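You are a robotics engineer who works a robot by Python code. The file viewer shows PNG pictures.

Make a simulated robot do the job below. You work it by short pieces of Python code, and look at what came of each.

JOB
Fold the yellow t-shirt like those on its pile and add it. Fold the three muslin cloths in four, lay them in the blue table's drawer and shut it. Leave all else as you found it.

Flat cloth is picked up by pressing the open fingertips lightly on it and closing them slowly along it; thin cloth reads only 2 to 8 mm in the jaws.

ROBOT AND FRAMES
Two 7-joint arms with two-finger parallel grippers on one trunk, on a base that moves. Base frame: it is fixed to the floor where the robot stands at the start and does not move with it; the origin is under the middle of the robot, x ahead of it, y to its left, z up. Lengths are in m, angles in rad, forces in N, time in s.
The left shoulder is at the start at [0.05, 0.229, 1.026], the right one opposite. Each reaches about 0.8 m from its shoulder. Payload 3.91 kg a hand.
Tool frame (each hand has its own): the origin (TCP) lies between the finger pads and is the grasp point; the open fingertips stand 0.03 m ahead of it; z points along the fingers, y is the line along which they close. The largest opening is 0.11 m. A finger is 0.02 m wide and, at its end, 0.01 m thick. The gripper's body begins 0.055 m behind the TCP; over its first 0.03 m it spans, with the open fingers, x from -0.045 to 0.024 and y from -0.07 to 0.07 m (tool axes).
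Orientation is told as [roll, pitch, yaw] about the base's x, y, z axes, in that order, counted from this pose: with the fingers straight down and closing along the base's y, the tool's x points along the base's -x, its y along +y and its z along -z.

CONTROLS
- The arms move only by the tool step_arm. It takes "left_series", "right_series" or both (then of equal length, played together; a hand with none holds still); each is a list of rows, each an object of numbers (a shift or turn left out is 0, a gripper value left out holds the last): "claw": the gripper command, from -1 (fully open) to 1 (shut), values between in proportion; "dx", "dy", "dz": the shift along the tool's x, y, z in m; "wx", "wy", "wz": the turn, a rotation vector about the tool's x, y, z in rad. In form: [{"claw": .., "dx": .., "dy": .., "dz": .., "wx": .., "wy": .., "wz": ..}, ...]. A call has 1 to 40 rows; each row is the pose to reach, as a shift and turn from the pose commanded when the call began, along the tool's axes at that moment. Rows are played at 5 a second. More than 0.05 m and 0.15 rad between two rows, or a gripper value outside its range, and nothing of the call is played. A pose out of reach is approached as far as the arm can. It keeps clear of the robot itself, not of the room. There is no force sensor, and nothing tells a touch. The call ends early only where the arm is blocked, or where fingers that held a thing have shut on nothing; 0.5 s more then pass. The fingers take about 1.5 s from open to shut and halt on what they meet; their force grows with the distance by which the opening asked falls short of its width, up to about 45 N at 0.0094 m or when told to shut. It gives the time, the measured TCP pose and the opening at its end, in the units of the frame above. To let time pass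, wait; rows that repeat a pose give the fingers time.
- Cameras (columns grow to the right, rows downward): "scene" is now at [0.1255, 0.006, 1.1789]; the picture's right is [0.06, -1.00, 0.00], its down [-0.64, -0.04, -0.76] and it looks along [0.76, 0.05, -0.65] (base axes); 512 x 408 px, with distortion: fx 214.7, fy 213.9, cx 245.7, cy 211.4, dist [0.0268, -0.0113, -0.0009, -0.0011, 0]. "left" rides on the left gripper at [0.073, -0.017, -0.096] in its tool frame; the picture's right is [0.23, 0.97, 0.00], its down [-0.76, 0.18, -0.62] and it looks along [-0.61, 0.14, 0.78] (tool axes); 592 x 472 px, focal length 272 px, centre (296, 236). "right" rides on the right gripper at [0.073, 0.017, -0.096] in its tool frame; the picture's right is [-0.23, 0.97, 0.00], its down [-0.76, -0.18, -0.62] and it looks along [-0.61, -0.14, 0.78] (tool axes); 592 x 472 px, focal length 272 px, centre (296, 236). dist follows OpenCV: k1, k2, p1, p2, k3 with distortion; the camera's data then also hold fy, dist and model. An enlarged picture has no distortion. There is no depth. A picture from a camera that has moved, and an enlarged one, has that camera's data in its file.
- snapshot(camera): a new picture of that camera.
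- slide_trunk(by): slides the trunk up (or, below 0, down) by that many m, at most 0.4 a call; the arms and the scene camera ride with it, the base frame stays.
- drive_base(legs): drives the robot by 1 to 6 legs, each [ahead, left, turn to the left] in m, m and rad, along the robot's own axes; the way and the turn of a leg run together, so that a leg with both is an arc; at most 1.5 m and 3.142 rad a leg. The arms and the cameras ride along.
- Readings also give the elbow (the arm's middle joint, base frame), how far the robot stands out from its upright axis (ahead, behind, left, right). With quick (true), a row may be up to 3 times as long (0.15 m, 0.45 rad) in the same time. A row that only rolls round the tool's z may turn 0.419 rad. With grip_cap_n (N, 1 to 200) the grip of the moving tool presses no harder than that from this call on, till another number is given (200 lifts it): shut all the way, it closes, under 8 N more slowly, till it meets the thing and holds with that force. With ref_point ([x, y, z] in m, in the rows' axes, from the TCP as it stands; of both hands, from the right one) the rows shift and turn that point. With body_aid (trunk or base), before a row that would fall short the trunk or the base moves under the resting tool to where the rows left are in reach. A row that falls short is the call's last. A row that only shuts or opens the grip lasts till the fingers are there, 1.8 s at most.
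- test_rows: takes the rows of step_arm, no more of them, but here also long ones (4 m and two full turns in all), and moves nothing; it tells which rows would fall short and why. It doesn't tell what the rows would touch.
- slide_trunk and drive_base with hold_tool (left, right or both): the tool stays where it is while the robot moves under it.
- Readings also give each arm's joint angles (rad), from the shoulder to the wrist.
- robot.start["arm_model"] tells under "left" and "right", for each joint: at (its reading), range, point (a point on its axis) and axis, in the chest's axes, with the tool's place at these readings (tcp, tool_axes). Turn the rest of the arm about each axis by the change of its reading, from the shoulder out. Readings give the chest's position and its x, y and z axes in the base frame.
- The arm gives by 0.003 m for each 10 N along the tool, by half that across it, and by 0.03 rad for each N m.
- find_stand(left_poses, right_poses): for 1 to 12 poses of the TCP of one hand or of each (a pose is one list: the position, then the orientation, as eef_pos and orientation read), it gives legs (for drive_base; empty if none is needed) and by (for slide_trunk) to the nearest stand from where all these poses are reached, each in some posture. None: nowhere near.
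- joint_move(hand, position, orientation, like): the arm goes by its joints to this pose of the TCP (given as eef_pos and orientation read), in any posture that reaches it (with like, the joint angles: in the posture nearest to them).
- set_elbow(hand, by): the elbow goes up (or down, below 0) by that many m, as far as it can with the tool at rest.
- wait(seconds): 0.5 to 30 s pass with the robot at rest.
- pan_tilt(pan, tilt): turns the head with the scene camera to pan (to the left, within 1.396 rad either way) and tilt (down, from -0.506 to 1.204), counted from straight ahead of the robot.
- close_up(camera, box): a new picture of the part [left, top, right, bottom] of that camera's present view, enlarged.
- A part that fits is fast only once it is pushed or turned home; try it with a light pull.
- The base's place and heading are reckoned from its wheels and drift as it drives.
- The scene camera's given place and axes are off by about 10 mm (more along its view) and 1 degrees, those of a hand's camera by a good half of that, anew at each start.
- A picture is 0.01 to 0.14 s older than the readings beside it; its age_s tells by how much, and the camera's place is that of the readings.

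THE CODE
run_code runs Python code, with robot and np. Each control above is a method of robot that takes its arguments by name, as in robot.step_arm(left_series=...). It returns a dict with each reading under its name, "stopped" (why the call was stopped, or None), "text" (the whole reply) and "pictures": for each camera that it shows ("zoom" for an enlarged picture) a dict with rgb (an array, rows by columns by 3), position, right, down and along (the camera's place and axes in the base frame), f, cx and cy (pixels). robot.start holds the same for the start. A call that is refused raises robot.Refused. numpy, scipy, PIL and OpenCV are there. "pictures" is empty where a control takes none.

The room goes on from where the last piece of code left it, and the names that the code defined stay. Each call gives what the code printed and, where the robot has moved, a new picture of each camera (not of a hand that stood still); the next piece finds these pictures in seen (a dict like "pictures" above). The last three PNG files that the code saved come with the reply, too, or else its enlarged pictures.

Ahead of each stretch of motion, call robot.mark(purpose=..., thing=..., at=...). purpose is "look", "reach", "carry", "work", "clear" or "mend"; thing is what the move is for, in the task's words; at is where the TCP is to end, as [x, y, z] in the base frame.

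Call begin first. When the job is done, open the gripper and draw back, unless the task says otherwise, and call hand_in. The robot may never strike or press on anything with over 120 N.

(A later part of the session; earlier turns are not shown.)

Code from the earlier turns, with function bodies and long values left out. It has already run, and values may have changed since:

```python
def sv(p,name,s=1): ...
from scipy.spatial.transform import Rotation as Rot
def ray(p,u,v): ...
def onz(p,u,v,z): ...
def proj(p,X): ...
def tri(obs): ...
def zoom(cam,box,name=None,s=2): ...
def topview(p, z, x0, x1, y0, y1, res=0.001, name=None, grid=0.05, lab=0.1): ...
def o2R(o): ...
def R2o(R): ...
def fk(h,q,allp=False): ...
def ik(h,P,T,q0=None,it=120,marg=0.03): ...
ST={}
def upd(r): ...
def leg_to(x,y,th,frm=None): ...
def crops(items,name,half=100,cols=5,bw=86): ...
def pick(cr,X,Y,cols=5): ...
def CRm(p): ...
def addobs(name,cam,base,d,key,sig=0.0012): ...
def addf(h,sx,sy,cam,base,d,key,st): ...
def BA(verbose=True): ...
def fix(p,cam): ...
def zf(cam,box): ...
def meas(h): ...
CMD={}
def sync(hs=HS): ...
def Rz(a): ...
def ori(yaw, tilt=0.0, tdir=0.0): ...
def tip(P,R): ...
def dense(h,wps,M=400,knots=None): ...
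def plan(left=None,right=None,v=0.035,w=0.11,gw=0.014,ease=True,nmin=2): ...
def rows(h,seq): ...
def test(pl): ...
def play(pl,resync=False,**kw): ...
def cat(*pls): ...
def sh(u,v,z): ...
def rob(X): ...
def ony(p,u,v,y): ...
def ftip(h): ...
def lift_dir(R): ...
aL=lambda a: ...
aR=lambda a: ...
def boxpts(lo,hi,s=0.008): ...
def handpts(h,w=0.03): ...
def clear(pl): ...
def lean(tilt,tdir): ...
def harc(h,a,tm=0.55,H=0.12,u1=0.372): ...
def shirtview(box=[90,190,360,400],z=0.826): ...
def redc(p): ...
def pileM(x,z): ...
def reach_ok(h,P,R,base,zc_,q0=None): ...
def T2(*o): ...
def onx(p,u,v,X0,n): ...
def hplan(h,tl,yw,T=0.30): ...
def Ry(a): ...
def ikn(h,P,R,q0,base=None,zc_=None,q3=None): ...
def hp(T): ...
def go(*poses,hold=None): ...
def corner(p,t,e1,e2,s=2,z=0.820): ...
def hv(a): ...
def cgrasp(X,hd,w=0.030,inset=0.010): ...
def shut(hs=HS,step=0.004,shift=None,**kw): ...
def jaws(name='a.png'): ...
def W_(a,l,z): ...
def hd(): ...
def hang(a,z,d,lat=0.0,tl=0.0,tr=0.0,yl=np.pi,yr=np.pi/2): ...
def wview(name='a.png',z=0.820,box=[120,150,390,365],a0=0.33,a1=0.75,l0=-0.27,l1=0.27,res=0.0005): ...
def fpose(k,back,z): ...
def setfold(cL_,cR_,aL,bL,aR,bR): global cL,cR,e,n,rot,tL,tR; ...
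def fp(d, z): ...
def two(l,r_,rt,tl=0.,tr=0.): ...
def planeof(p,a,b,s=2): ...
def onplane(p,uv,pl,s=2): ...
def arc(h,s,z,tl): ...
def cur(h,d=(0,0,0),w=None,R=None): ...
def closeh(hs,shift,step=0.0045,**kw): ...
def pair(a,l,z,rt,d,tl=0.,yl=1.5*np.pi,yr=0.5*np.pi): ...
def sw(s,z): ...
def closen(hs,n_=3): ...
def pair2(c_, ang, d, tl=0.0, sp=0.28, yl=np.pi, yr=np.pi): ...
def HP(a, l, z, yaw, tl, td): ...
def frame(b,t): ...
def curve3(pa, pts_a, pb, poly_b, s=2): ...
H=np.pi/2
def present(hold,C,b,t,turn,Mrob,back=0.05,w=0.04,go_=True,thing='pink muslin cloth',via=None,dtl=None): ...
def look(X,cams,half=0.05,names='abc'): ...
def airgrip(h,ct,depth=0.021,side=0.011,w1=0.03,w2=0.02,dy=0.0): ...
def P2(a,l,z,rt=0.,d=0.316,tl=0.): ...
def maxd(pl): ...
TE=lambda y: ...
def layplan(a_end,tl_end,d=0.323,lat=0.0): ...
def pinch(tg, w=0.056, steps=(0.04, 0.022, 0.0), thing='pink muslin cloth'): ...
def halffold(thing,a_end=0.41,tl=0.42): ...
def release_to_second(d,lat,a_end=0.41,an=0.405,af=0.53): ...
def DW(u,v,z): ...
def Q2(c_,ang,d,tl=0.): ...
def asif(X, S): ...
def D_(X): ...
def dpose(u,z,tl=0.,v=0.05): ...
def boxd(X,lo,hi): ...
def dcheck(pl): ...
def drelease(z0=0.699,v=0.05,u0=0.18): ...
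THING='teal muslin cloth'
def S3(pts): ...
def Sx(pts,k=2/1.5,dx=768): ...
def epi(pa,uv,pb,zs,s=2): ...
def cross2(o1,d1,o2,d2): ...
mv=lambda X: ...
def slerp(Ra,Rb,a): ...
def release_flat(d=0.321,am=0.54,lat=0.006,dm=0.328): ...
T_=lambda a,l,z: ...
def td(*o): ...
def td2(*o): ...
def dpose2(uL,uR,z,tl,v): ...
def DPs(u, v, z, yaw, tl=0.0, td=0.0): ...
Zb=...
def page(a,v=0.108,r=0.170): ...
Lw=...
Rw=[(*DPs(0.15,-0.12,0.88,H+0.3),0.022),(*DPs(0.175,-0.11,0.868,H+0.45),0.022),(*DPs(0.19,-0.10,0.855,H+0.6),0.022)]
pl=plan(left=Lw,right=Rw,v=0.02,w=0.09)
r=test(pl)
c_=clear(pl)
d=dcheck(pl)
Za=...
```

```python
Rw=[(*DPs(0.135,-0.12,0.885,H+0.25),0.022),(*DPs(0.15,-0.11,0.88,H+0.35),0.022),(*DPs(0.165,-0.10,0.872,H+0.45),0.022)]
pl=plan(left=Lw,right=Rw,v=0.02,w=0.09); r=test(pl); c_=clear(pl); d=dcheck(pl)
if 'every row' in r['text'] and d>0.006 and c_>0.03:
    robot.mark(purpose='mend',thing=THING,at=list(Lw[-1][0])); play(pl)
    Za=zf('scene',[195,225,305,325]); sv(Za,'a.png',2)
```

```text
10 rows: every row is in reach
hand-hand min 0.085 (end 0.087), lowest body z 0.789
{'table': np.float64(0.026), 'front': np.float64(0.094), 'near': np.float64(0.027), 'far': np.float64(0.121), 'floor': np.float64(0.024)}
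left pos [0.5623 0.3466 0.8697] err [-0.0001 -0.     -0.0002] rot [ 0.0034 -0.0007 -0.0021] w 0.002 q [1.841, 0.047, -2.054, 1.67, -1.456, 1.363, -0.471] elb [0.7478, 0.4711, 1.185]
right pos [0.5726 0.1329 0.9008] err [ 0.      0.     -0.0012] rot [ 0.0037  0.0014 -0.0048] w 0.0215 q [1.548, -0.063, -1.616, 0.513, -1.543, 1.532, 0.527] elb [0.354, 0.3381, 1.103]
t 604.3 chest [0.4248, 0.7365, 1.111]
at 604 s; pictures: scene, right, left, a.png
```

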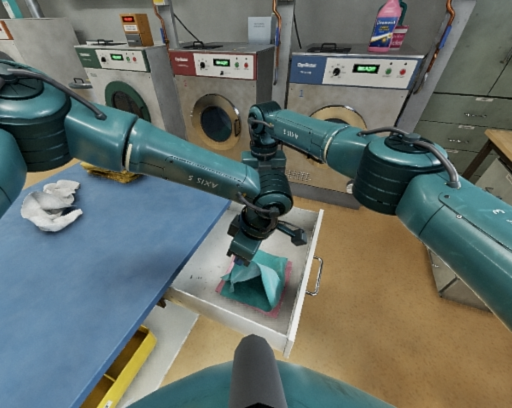

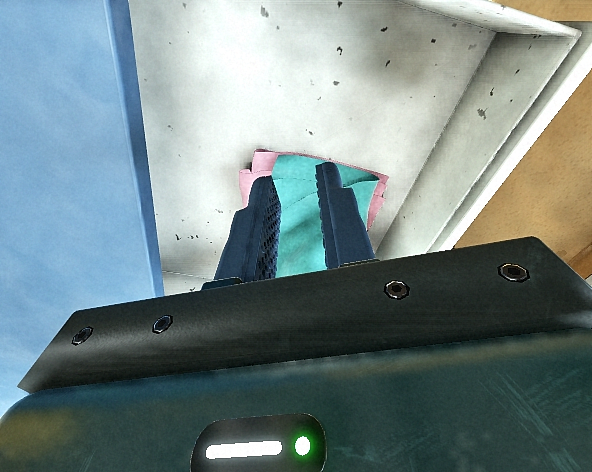

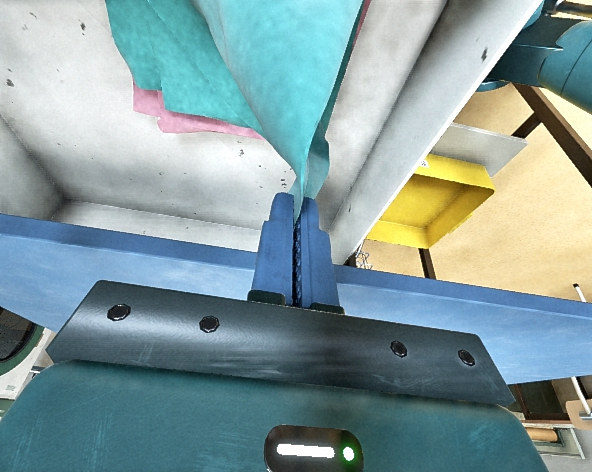

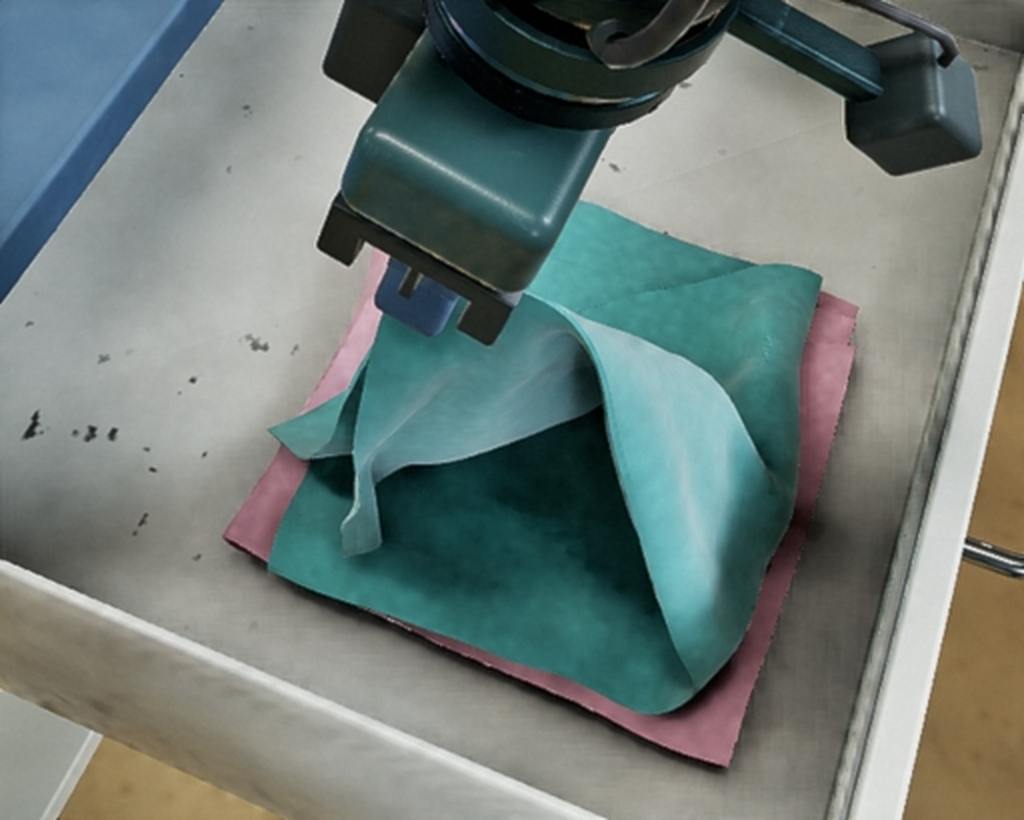

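```python
Rh=ori(hd()+H,0.3,hd()+H)
robot.mark(purpose='mend',thing=THING,at=list(tip(W_(0.47,0.05,1.27),Rh)))
r=upd(robot.slide_trunk(by=0.125)); sync(); print(r['stopped'],ST['chest position'],rob(ftip('left')),rob(ftip('right')))
RL0,RR0=CMD['left'][1],CMD['right'][1]; fl=rob(ftip('left'))
Rg=ori(hd()-H,1.25,hd()+H)
Ra=slerp(RL0,Rh,0.4); Rb=slerp(RL0,Rh,0.75)
Lw=[(tip(W_(fl[0]+0.01,fl[1]+0.01,1.06),Ra),Ra,0.0),(tip(W_(0.44,0.035,1.17),Rb),Rb,0.0),(tip(W_(0.47,0.05,1.27),Rh),Rh,0.0)]
R1=ori(hd()-np.pi+0.55,0.15,hd()+H); R2=ori(hd()-H-0.35,0.7,hd()+H)
Rw=[(tip(W_(0.60,-0.14,1.0),R1),R1,0.025),(tip(W_(0.53,-0.17,0.97),R2),R2,0.035),(tip(W_(0.47,-0.12,0.93),Rg),Rg,0.04)]
pl=plan(left=Lw,right=Rw,v=0.024,w=0.12); r=test(pl); c_=clear(pl); d=dcheck(pl)
if 'every row' in r['text'] and d>0.006 and c_>0.03: play(pl)
```

```text
None [0.4249, 0.7361, 1.2356] [0.4141 0.0213 0.9649] [ 0.6171 -0.0429  0.9949]
19 rows: every row is in reach
hand-hand min 0.078 (end 0.309), lowest body z 0.914
{'table': np.float64(0.196), 'front': np.float64(0.123), 'near': np.float64(0.207), 'far': np.float64(0.172), 'floor': np.float64(0.23)}
left pos [0.6075 0.3    1.3003] err [0.0002 0.0013 0.0016] rot [-0.0039 -0.0002  0.003 ] w 0.002 q [2.321, 0.016, -1.974, 1.07, -0.934, 1.89, -0.677] elb [0.7161, 0.533, 1.442]
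right pos [0.4265 0.2403 0.94  ] err [-0.0002 -0.0008  0.0005] rot [-0.003  -0.002   0.0004] w 0.0395 q [0.733, 0.827, -1.044, 1.386, -0.745, 1.058, -1.663] elb [0.0639, 0.4039, 1.0773]
t 611.1 chest [0.4247, 0.7365, 1.236]
at 611 s; pictures: scene, right, left
```

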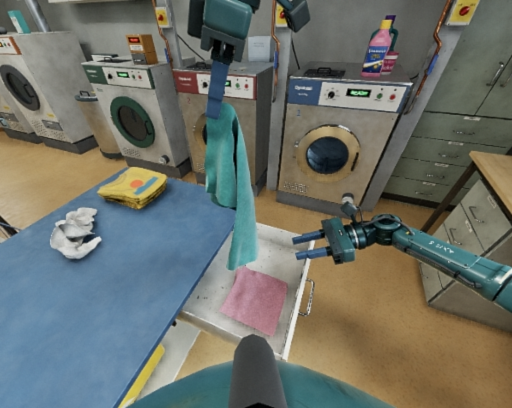

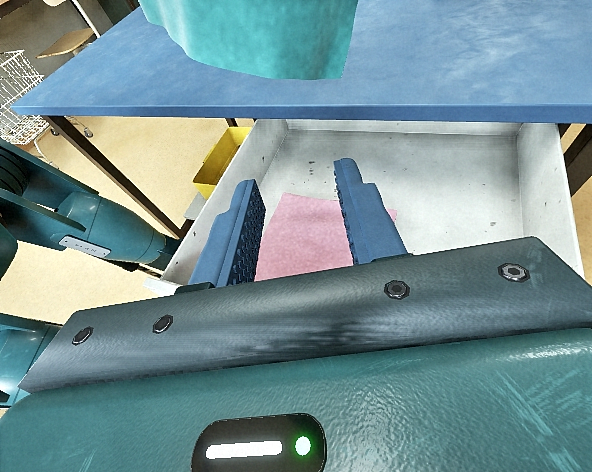

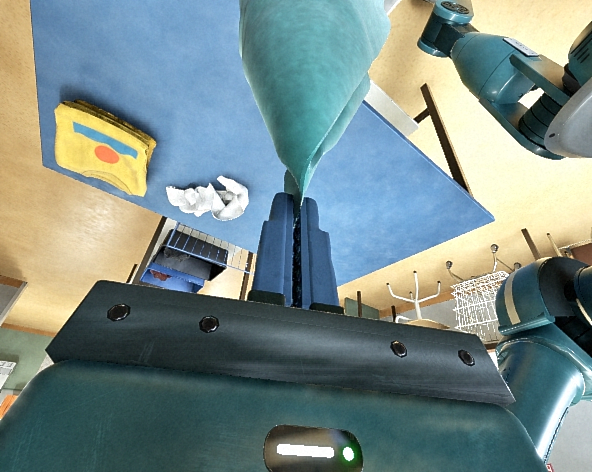

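```python
Za=zf('scene',[150,90,330,280]); sv(Za,'a.png',2)
Zb=zf('scene',[200,195,290,280]); sv(Zb,'b.png',2)
Zc=zf('right',[120,0,380,130]); sv(Zc,'c.png',2)
```

```text
at 612 s; pictures: a.png, b.png, c.png
```

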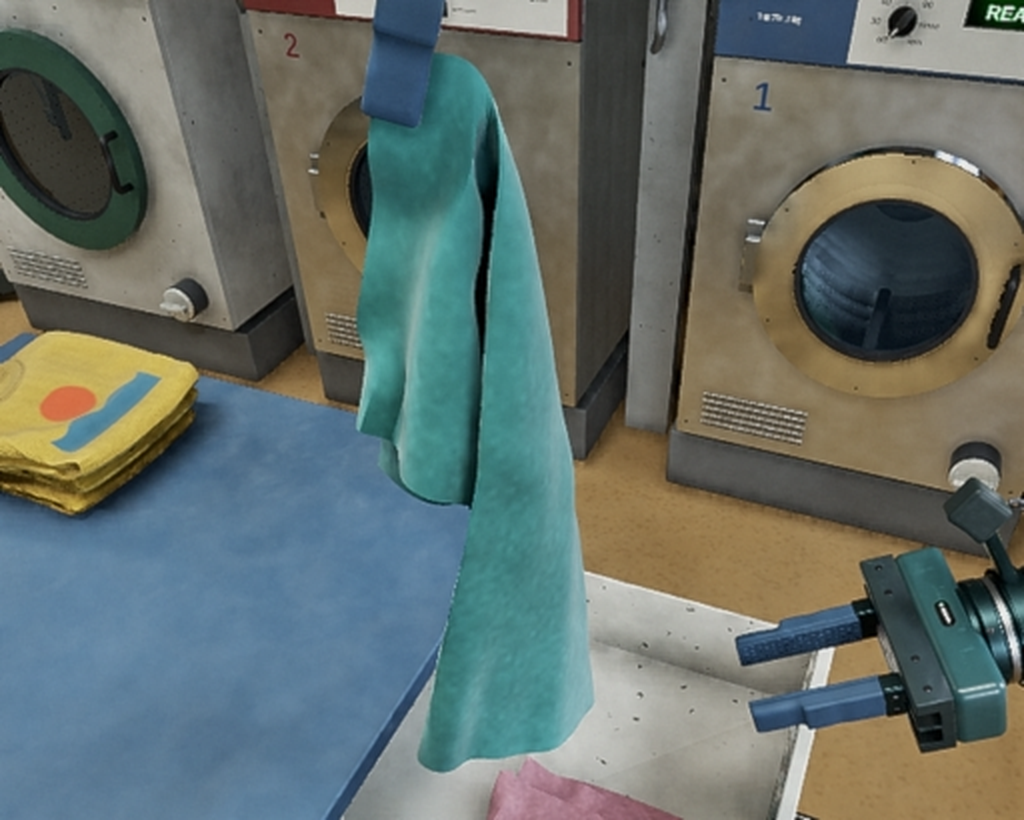

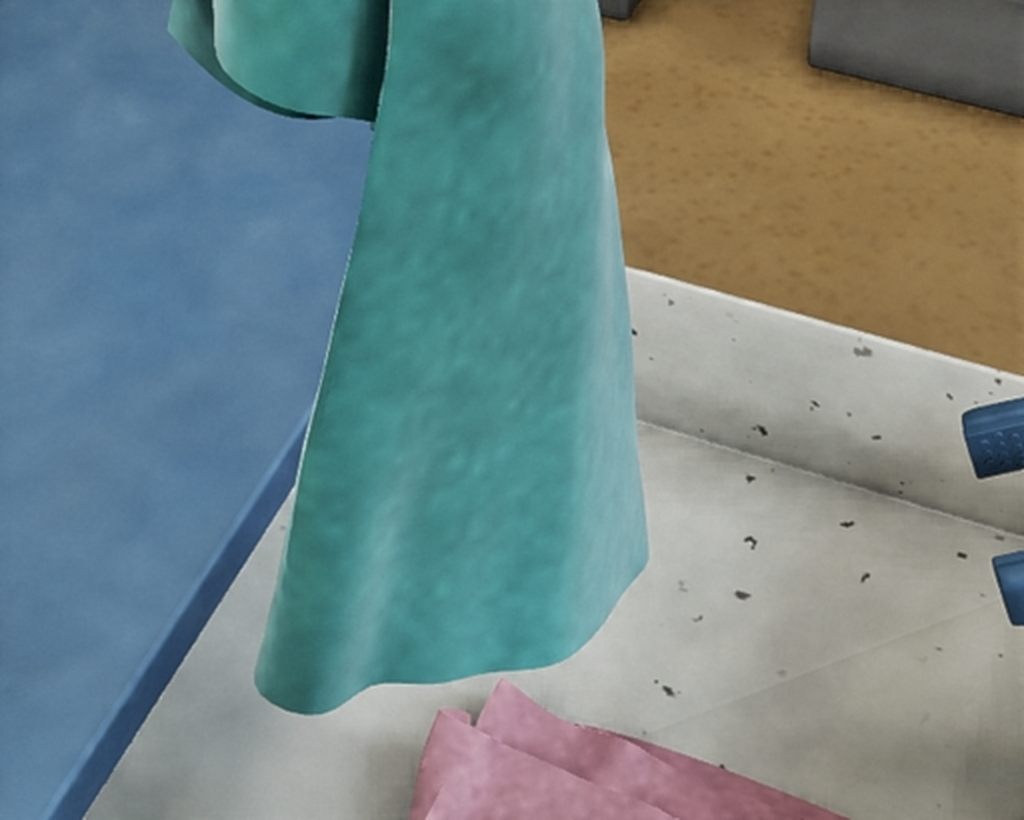

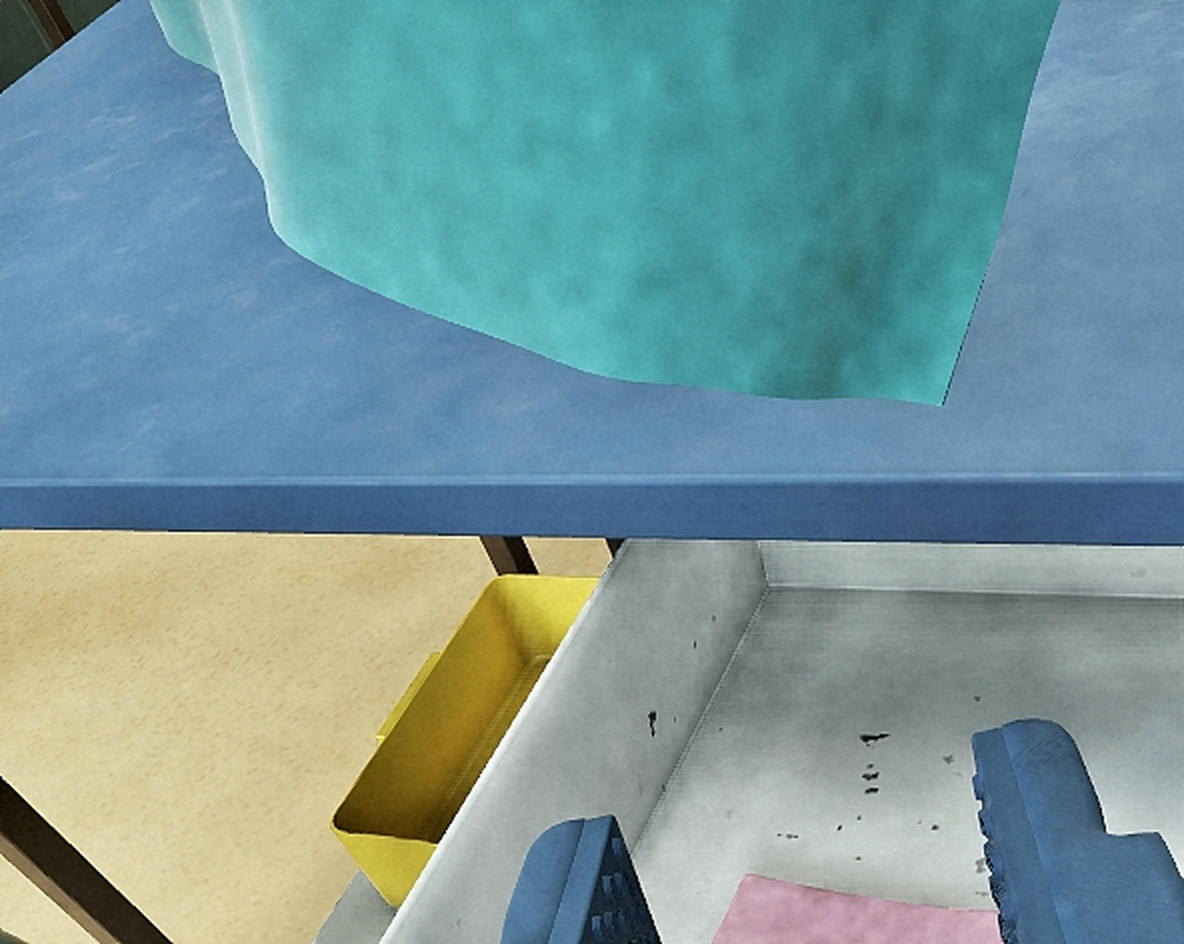

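```python
poly=[(150,0),(160,25),(180,53),(218,75),(232,130),(265,180),(270,220),(285,245),(400,300),(520,345),(600,375),(790,398),(943,403)]
out=curve3(Zb,[(258,690),(285,711),(320,714),(350,698),(375,686),(470,678),(560,662),(600,620),(648,562)],Zc,poly)
print(robot.start['arm_model']['left'])
```

```text
{'at': [1.68512, 0.98035, -1.53676, 1.62909, -1.49435, 1.69978, -2.48814], 'range': [[-1.15192, 2.96706], [-0.40143, 2.56563], [-2.56563, 2.56563], [0.03491, 2.51327], [-2.86234, 2.86234], [-2.00713, 2.00713], [-3.00197, 3.00197]], 'point': [[0.05, 0.1646, 0.0], [0.05, 0.229, 0.0], [0.1014, 0.3063, 0.0059], [0.2379, 0.4754, 0.0223], [0.3255, 0.4333, 0.0356], [0.4861, 0.3102, 0.0611], [0.4857, 0.3101, 0.0061]], 'axis': [[0.0, -1.0, 0.0], [-0.1141, 0.0, 0.9935], [-0.5531, -0.8307, -0.0635], [0.1421, -0.019, -0.9897], [-0.7873, 0.6039, -0.1246], [0.6091, 0.7931, -0.0049], [0.0062, 0.0015, 1.0]], 'slides': [False, False, False, False, False, False, False], 'tcp': [0.4849, 0.3099, -0.1289], 'tool_axes': [[-1.0, 0.0016, 0.0062], [0.0016, 1.0, -0.0015], [-0.0062, -0.0015, -1.0]]}
at 612 s; pictures: none, as the robot has not moved
```

```python
for X in out: print(np.round(rob(X),3),(proj(Zc,X)[0]*2).round())
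for l in (0.03,0.0,-0.02): 
    o,d=ray(Zc,943/2,403/2); o2=rob(o); d2=Rz(-hd())@d; t=(l-o2[1])/d2[1]; print('corner?',np.round(o2+t*d2,3),(proj(Zb,o+t*d)[0]*2).round())
print(rob(ftip('left')))
```

```text
[0.456 0.079 0.882] [734. 391.]
[0.442 0.069 0.893] [664. 383.]
[0.382 0.049 0.983] [155.  12.]
[0.384 0.042 0.985] [152.   6.]
[0.387 0.037 0.986] [152.   5.]
[0.397 0.016 0.973] [233. 131.]
[ 0.412 -0.005  0.957] [360. 281.]
[ 0.428 -0.016  0.95 ] [470. 326.]
[ 0.451 -0.029  0.943] [626. 378.]
corner? [0.501 0.03  0.894] [432. 532.]
corner? [ 0.499 -0.     0.911] [533. 499.]
corner? [ 0.498 -0.02   0.922] [603. 476.]
[0.47   0.0501 1.27  ]
at 612 s; pictures: none, as the robot has not moved
```

```python
Qh=Rz(hd())
Ct=W_(0.381,0.057,0.987); b_=Qh@np.array([0.33,-0.90,-0.22]); t_=Qh@np.array([0.27,0.0,0.96])
Cn,Rg=present('left',Ct,b_,t_,np.radians(125),(0.44,0.05,1.27),back=0.05,w=0.045,go_=False,thing=THING)
```

```text
corner [ 0.4854 -0.0269  0.987 ] pre [ 0.4566 -0.0633  1.0085] z [ 0.5571  0.7997 -0.2237] x [-0.0866  0.3239  0.9421]
26 rows: every row is in reach
hand-hand min 0.219 (end 0.219), lowest body z 0.915
at 612 s; pictures: scene
```

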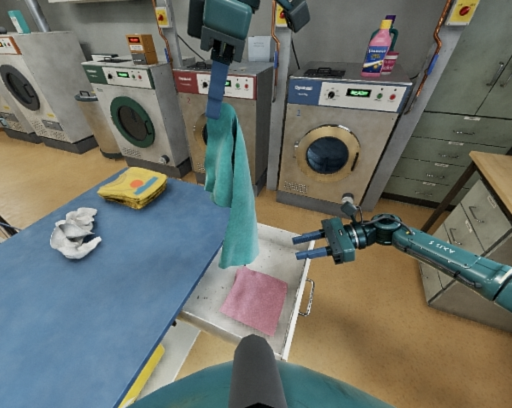

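```python
Cn,Rg=present('left',Ct,b_,t_,np.radians(125),(0.44,0.05,1.27),back=0.07,w=0.045,go_=True,thing=THING)
```

```text
corner [ 0.4854 -0.0269  0.987 ] pre [ 0.4455 -0.0793  1.013 ] z [ 0.5571  0.7997 -0.2237] x [-0.0866  0.3239  0.9421]
26 rows: every row is in reach
hand-hand min 0.231 (end 0.231), lowest body z 0.915
left pos [0.6136 0.3262 1.2995] err [-0.      0.0016  0.0008] rot [-0.0045 -0.0028  0.0021] w 0.0022 q [2.426, 0.201, -2.208, 1.197, -0.377, 1.655, 1.349] elb [0.766, 0.5719, 1.4599]
right pos [0.4566 0.2936 1.0196] err [-0.0005 -0.0005 -0.0001] rot [ 0.0009 -0.0019  0.0048] w 0.0455 q [0.997, 1.131, -1.559, 2.142, -0.984, -0.126, -1.307] elb [0.002, 0.4161, 1.1549]
t 617.9 chest [0.4253, 0.7364, 1.2364]
at 618 s; pictures: scene, right, left
```

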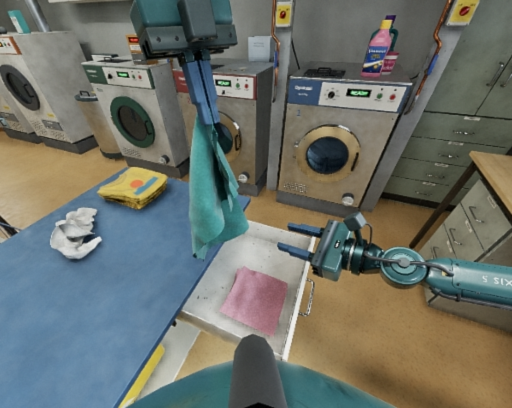

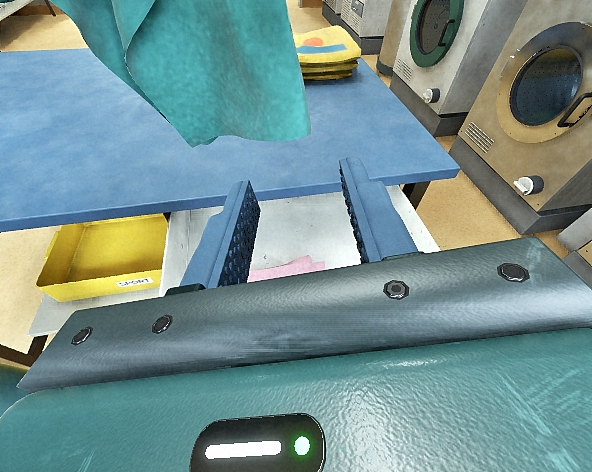

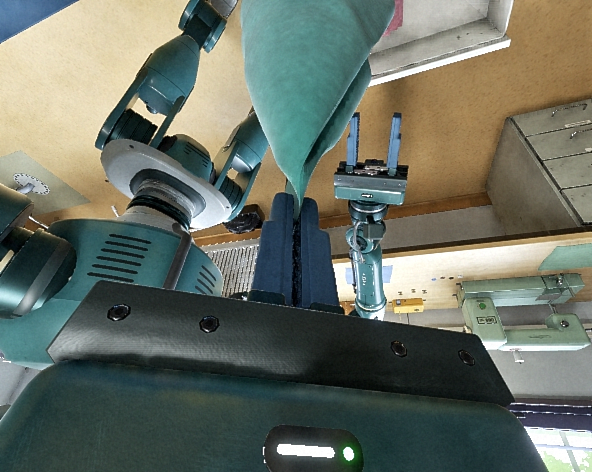

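```python
Zs=look(Cn,('scene','right','left'),0.09)
```

```text
at 619 s; pictures: a.png, b.png, c.png
```

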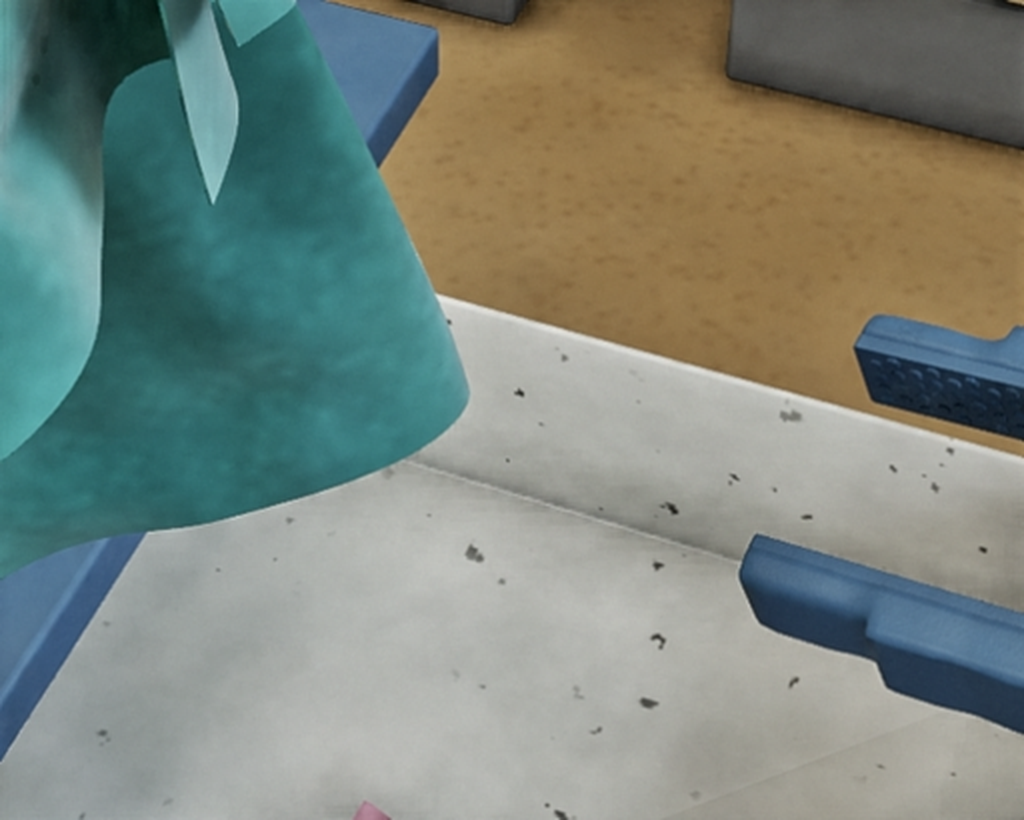

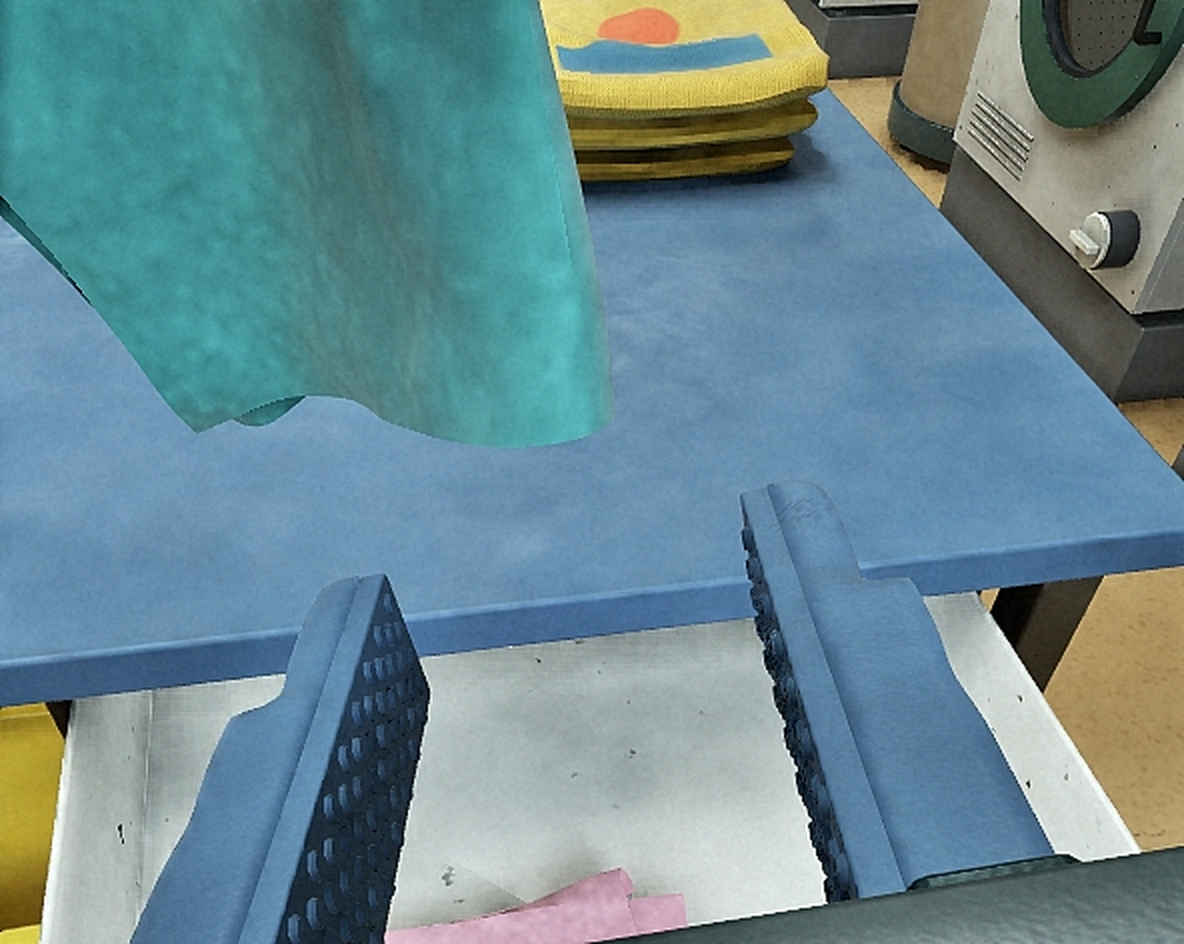

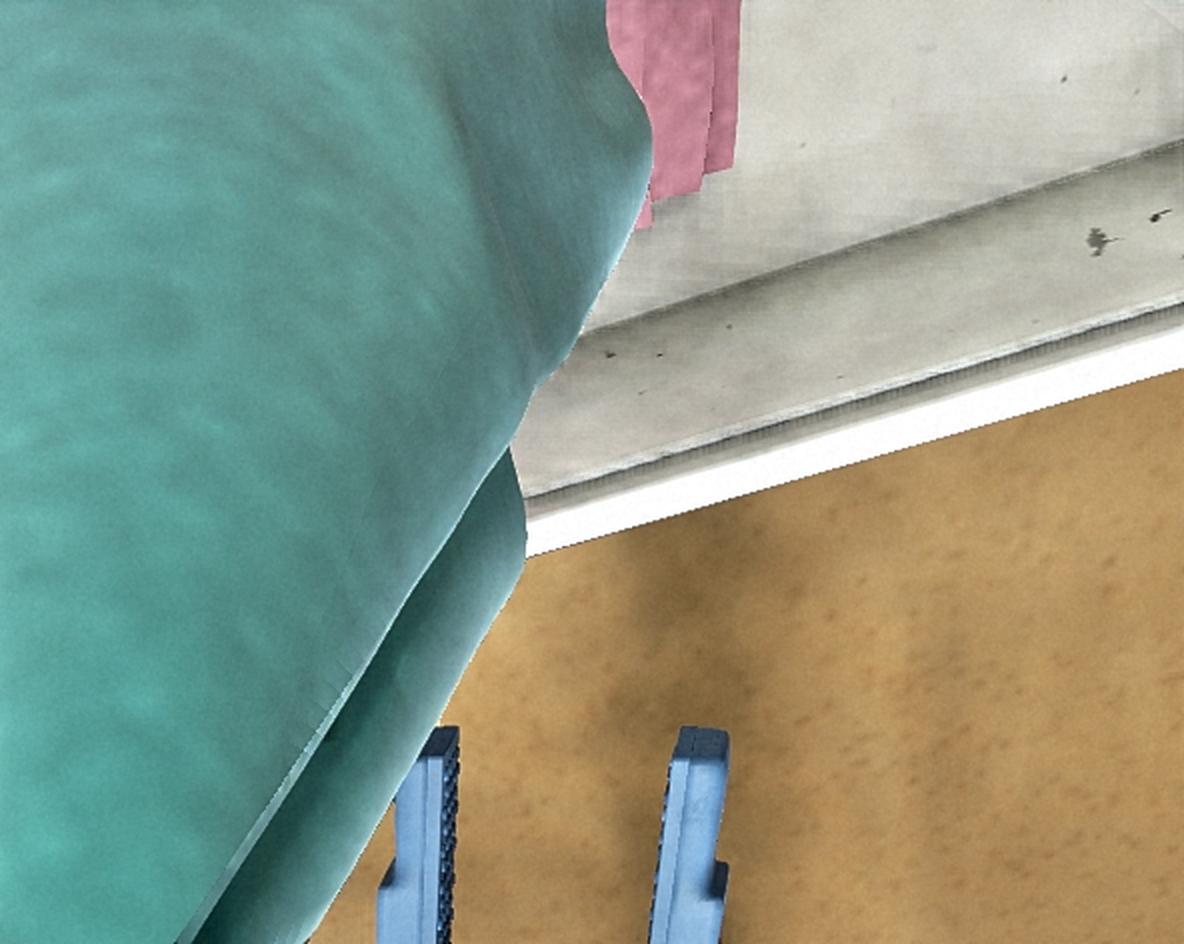

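```python
Pm,Rm=meas('right')
poly=[(611,420),(600,430),(570,441),(525,447),(480,444),(430,435),(390,420),(360,403),(330,396),(290,398),(245,413),(200,432)]
out=curve3(Zs[0],[(468,400),(455,425),(420,452),(360,477),(300,496),(220,520),(150,532),(70,548),(5,575)],Zs[1],poly)
for X in out: print(np.round(rob(X),3),np.round(Rm.T@(X-Pm),3),(proj(Zs[1],X)[0]*2).round(),(proj(Zs[2],X)[0]*2).round())
X,e=tri([(Zs[1],610/2,423/2),(Zs[2],526/2,540/2)]); print(rob(X),Rm.T@(X-Pm),e,(proj(Zs[0],X)[0]*2).round())
out2=curve3(Zs[0],[(410,235),(350,110)],Zs[1],[(611,420),(598,310),(575,170),(540,0)])
for X in out2: print(np.round(rob(X),3),np.round(Rm.T@(X-Pm),3),(proj(Zs[1],X)[0]*2).round())
print(Rm.T@(ftip('left')-Pm))
```

```text
[ 0.491 -0.015  0.987] [-0.008 -0.001  0.113] [584. 436.] [594. 239.]
[ 0.485 -0.012  0.986] [-0.008 -0.008  0.112] [550. 444.] [555. 246.]
[ 0.48  -0.004  0.982] [-0.007 -0.017  0.116] [508. 446.] [508. 222.]
[0.478 0.009 0.977] [-0.008 -0.027  0.127] [468. 442.] [459. 153.]
[0.478 0.022 0.97 ] [-0.01  -0.035  0.14 ] [440. 437.] [419.  70.]
[0.476 0.04  0.965] [-0.009 -0.047  0.154] [396. 422.] [353. -27.]
[0.48  0.057 0.957] [-0.011 -0.054  0.171] [380. 415.] [ 314. -151.]
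[0.481 0.076 0.951] [-0.011 -0.064  0.188] [354. 402.] [ 255. -282.]
[0.478 0.091 0.946] [-0.011 -0.076  0.2  ] [321. 397.] [ 185. -369.]
[ 0.4651 -0.0461  1.014 ] [ 0.0101 -0.0006  0.0677] [0.007064426158826237, 0.007064426158826084] [623. 398.]
[ 0.495 -0.003  1.033] [0.039 0.007 0.115] [572. 156.]
[0.501 0.01  1.056] [0.065 0.011 0.123] [561. -32.]
[ 0.2846 -0.0061  0.074 ]
at 619 s; pictures: none, as the robot has not moved
```

```python
ap=Pm+Rm@np.array([-0.008,0.002,0.117]); Rn=Rm@Rot.from_rotvec([0.70,0,0]).as_matrix()
pre=ap-0.018*Rn[:,2]+0.011*Rn[:,0]; Rmid=Rm@Rot.from_rotvec([0.4,0,0]).as_matrix(); mid=ap-0.05*Rmid[:,2]+0.01*Rn[:,0]
print(rob(pre),Rz(-hd())@Rn[:,2])
pl=plan(right=[(tip(mid,Rmid),Rmid,0.05),(tip(pre,Rn),Rn,0.052)],v=0.025,w=0.1); r=test(pl); c_=clear(pl)
if 'every row' in r['text']:
    robot.mark(purpose='mend',thing=THING,at=list(tip(pre+0.036*Rn[:,2],Rn))); play(pl)
    Zs=look(ap,('scene','right','left'),0.06)
```

```text
[ 0.4972 -0.027   1.0029] [-0.1105  0.9375 -0.33  ]
9 rows: every row is in reach
hand-hand min 0.202 (end 0.202), lowest body z 0.974
right pos [0.5251 0.2404 1.0132] err [ 0.0002 -0.      0.0004] rot [ 0.0008 -0.0007  0.0079] w 0.0515 q [0.991, 0.63, -1.15, 1.349, -0.812, 1.073, -1.494] elb [0.1312, 0.3551, 1.1002]
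t 621.4 chest [0.4252, 0.7364, 1.2365]
at 622 s; pictures: scene, right, a.png, b.png, c.png
```

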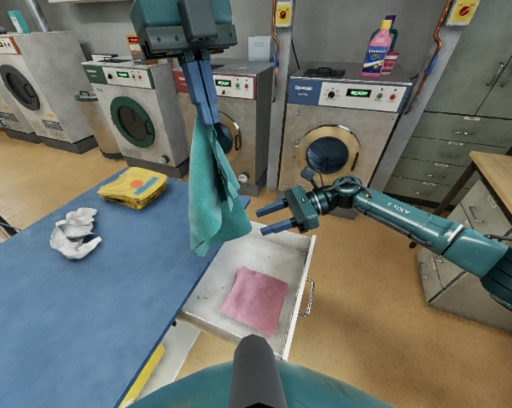

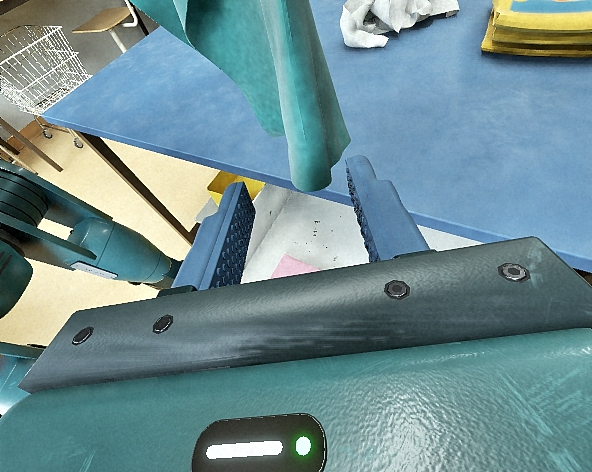

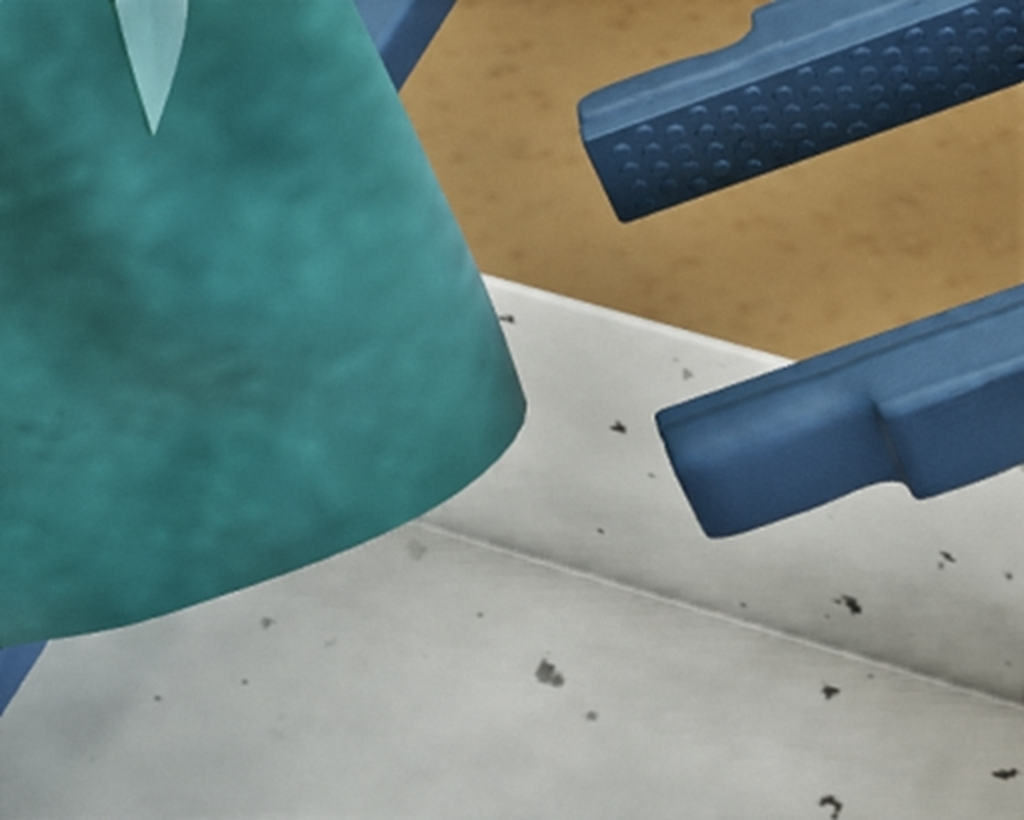

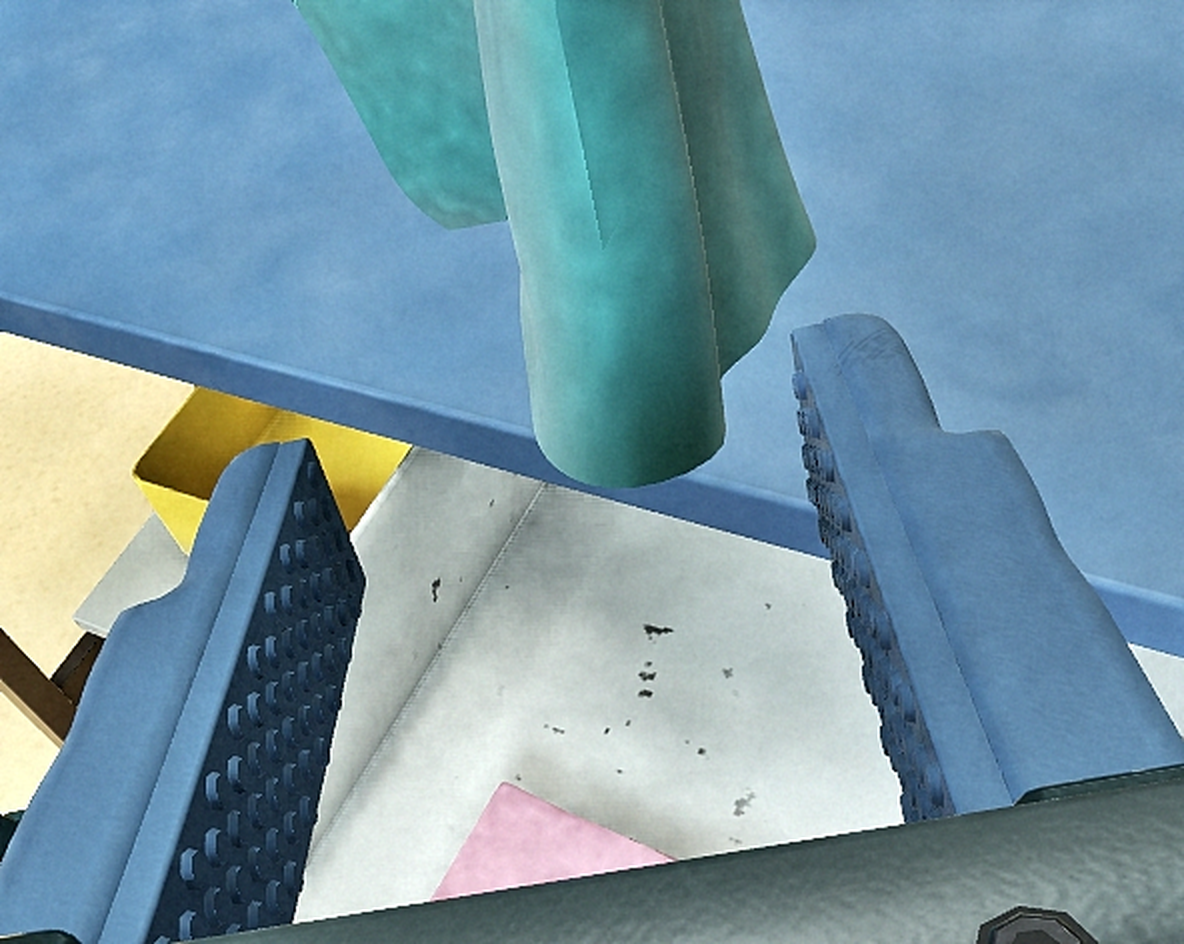

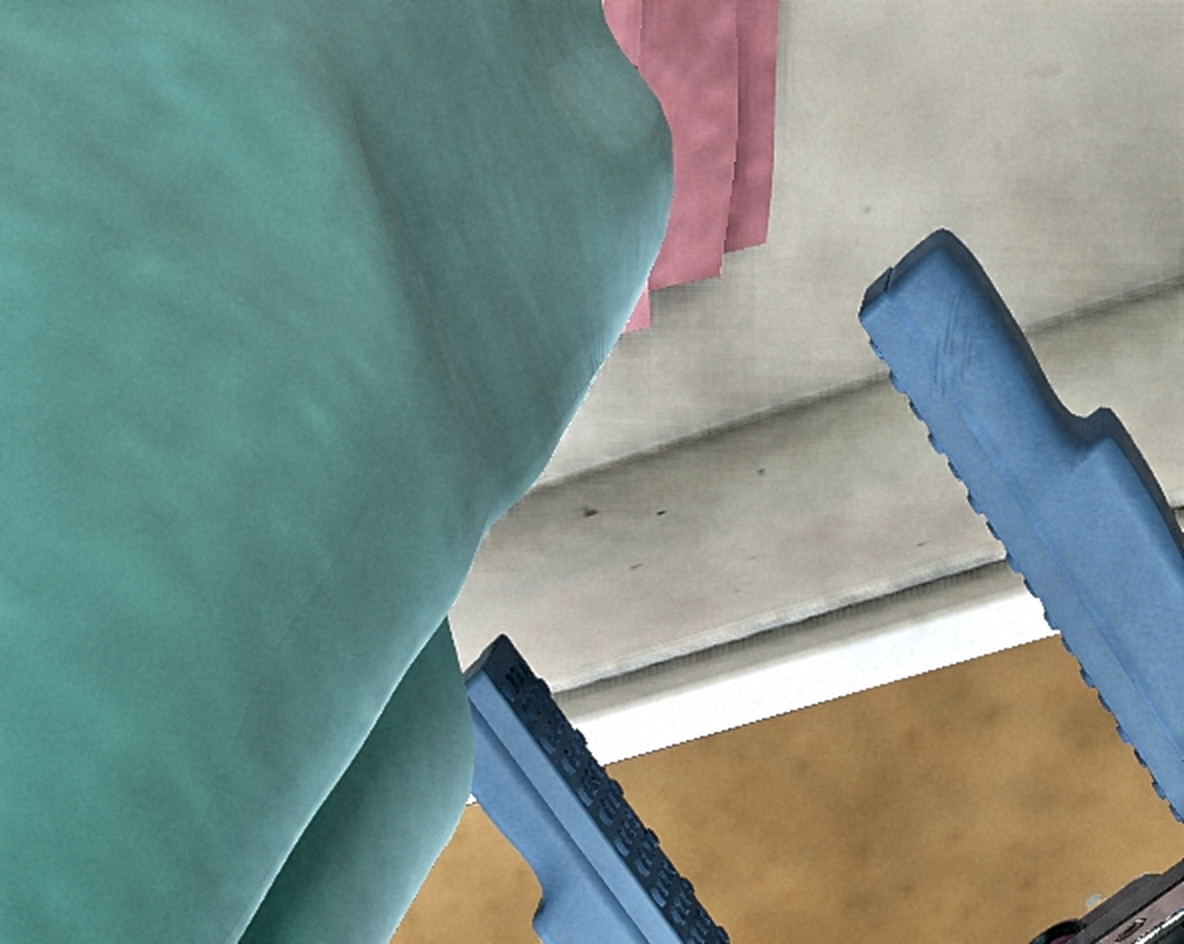

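```python
P,R=CMD['right']
X=T2((Zs[0],526,405,2),(Zs[1],638,486,2)); ct=R.T@(X-P); print(ct)
robot.mark(purpose='mend',thing=THING,at=list(X))
airgrip('right',ct,depth=0.021,side=0.0115,w1=0.044,w2=0.03)
```

```text
[0.5645 0.2524 0.9836] [0.0002 0.0002]
[-0.0143  0.0048  0.0483]
4 rows: every row is in reach
hand-hand min 0.188 (end 0.188), lowest body z 0.970
right pos [0.5598 0.2507 0.9977] err [-0.0002 -0.0002  0.0003] rot [-0.     -0.0012  0.0071] w 0.002 q [0.983, 0.541, -1.173, 1.309, -0.848, 1.021, -1.491] elb [0.1559, 0.353, 1.09]
t 623.3 chest [0.4251, 0.7365, 1.2364]
at 624 s; pictures: scene, right, a.png
```

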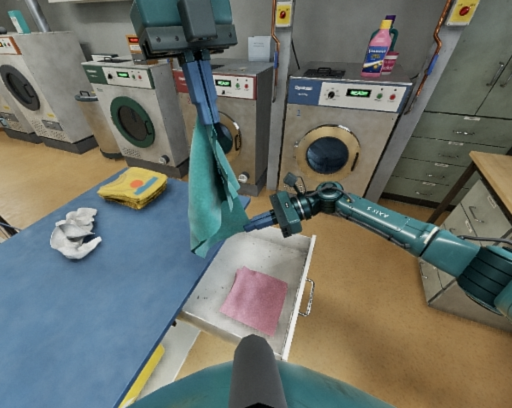

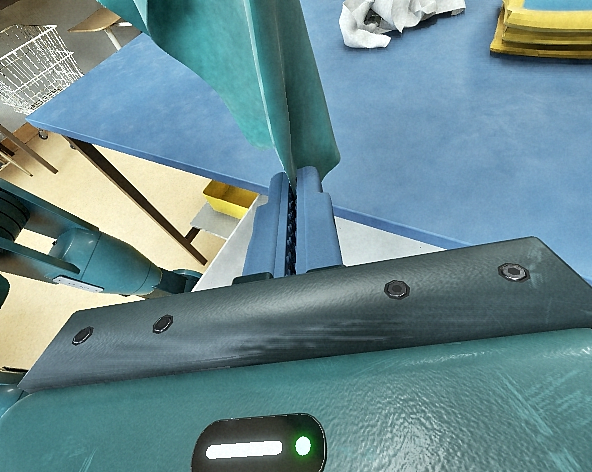

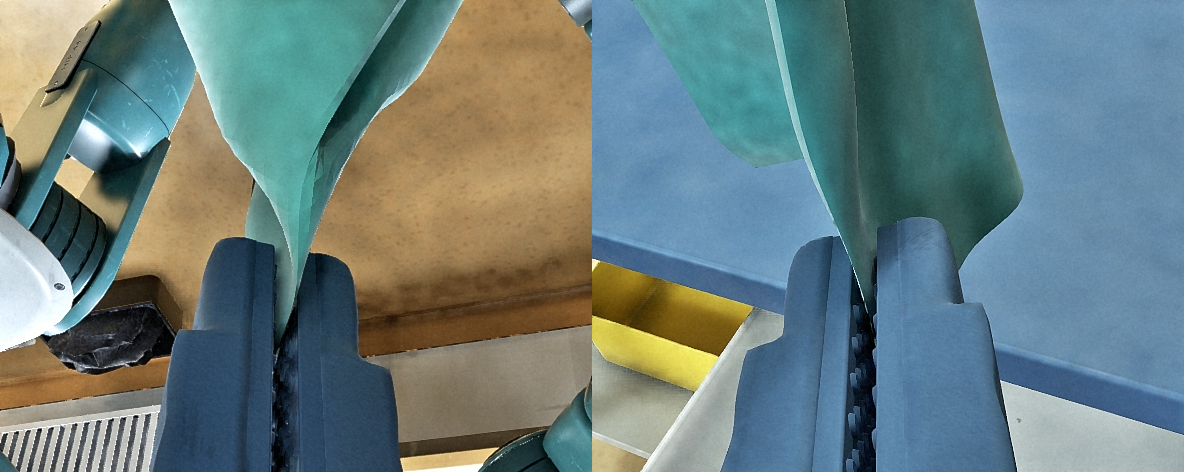

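```python
def spread(fin,mids,d0=None,v=0.025,w=0.11,purpose='work'):
    # fin: final P2 pose pair; mids: (share of the swing, centre, share of the left turn, share of the right turn)
    fl,fr=rob(ftip('left')),rob(ftip('right')); d0=d0 or np.linalg.norm(fl-fr); u0=(fl-fr)/np.linalg.norm(fl-fr)
    (Pl,Rl),(Pr,Rr)=fin; el,er=rob(Pl+0.03*Rl[:,2]),rob(Pr+0.03*Rr[:,2]); d1=np.linalg.norm(el-er); u1=(el-er)/d1
    ax=np.cross(u0,u1); an=np.arctan2(np.linalg.norm(ax),u0@u1); ax/=np.linalg.norm(ax)
    Lw=[];Rw=[]
    for s,c,al,ar in mids:
        u_=Rot.from_rotvec(ax*an*s).apply(u0); d=d0+(d1-d0)*s*s
        Ra=slerp(CMD['left'][1],Rl,al); Rb=slerp(CMD['right'][1],Rr,ar)
        Lw.append((tip(W_(*(np.array(c)+d/2*u_)),Ra),Ra,0.0)); Rw.append((tip(W_(*(np.array(c)-d/2*u_)),Rb),Rb,0.0))
    Lw.append((Pl,Rl,0.0)); Rw.append((Pr,Rr,0.0))
    pl=plan(left=Lw,right=Rw,v=v,w=w); r=test(pl); c_=clear(pl); print(fl,fr,d0,maxd(pl))
    if 'every row' in r['text'] and c_>0.03:
        robot.mark(purpose=purpose,thing=THING,at=list(Pl)); play(pl)
spread(P2(0.52,0,1.05,0,0.316),[(0.3,(0.475,0.02,1.125),0.35,0.28),(0.65,(0.495,0.01,1.095),0.72,0.62)],purpose='mend')
```

```text
22 rows: every row is in reach
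hand-hand min 0.112 (end 0.112), lowest body z 0.972
[0.44   0.0499 1.27  ] [0.4978 0.0096 0.9875] 0.2911544407981232 0.316
left pos [0.7339 0.2875 1.0813] err [0.     0.0009 0.0013] rot [-0.0038 -0.0012  0.0002] w 0.002 q [1.951, 0.51, -2.044, 1.48, -1.21, 1.335, -0.724] elb [0.868, 0.5501, 1.3337]
right pos [0.4331 0.1901 1.0809] err [ 0.0003 -0.0005  0.0009] rot [-0.0035  0.001   0.0038] w 0.002 q [1.667, 0.576, -1.611, 1.477, -1.496, 1.59, -0.675] elb [0.159, 0.316, 1.263]
t 628.3 chest [0.4251, 0.7365, 1.2382]
at 628 s; pictures: scene, right, left
```

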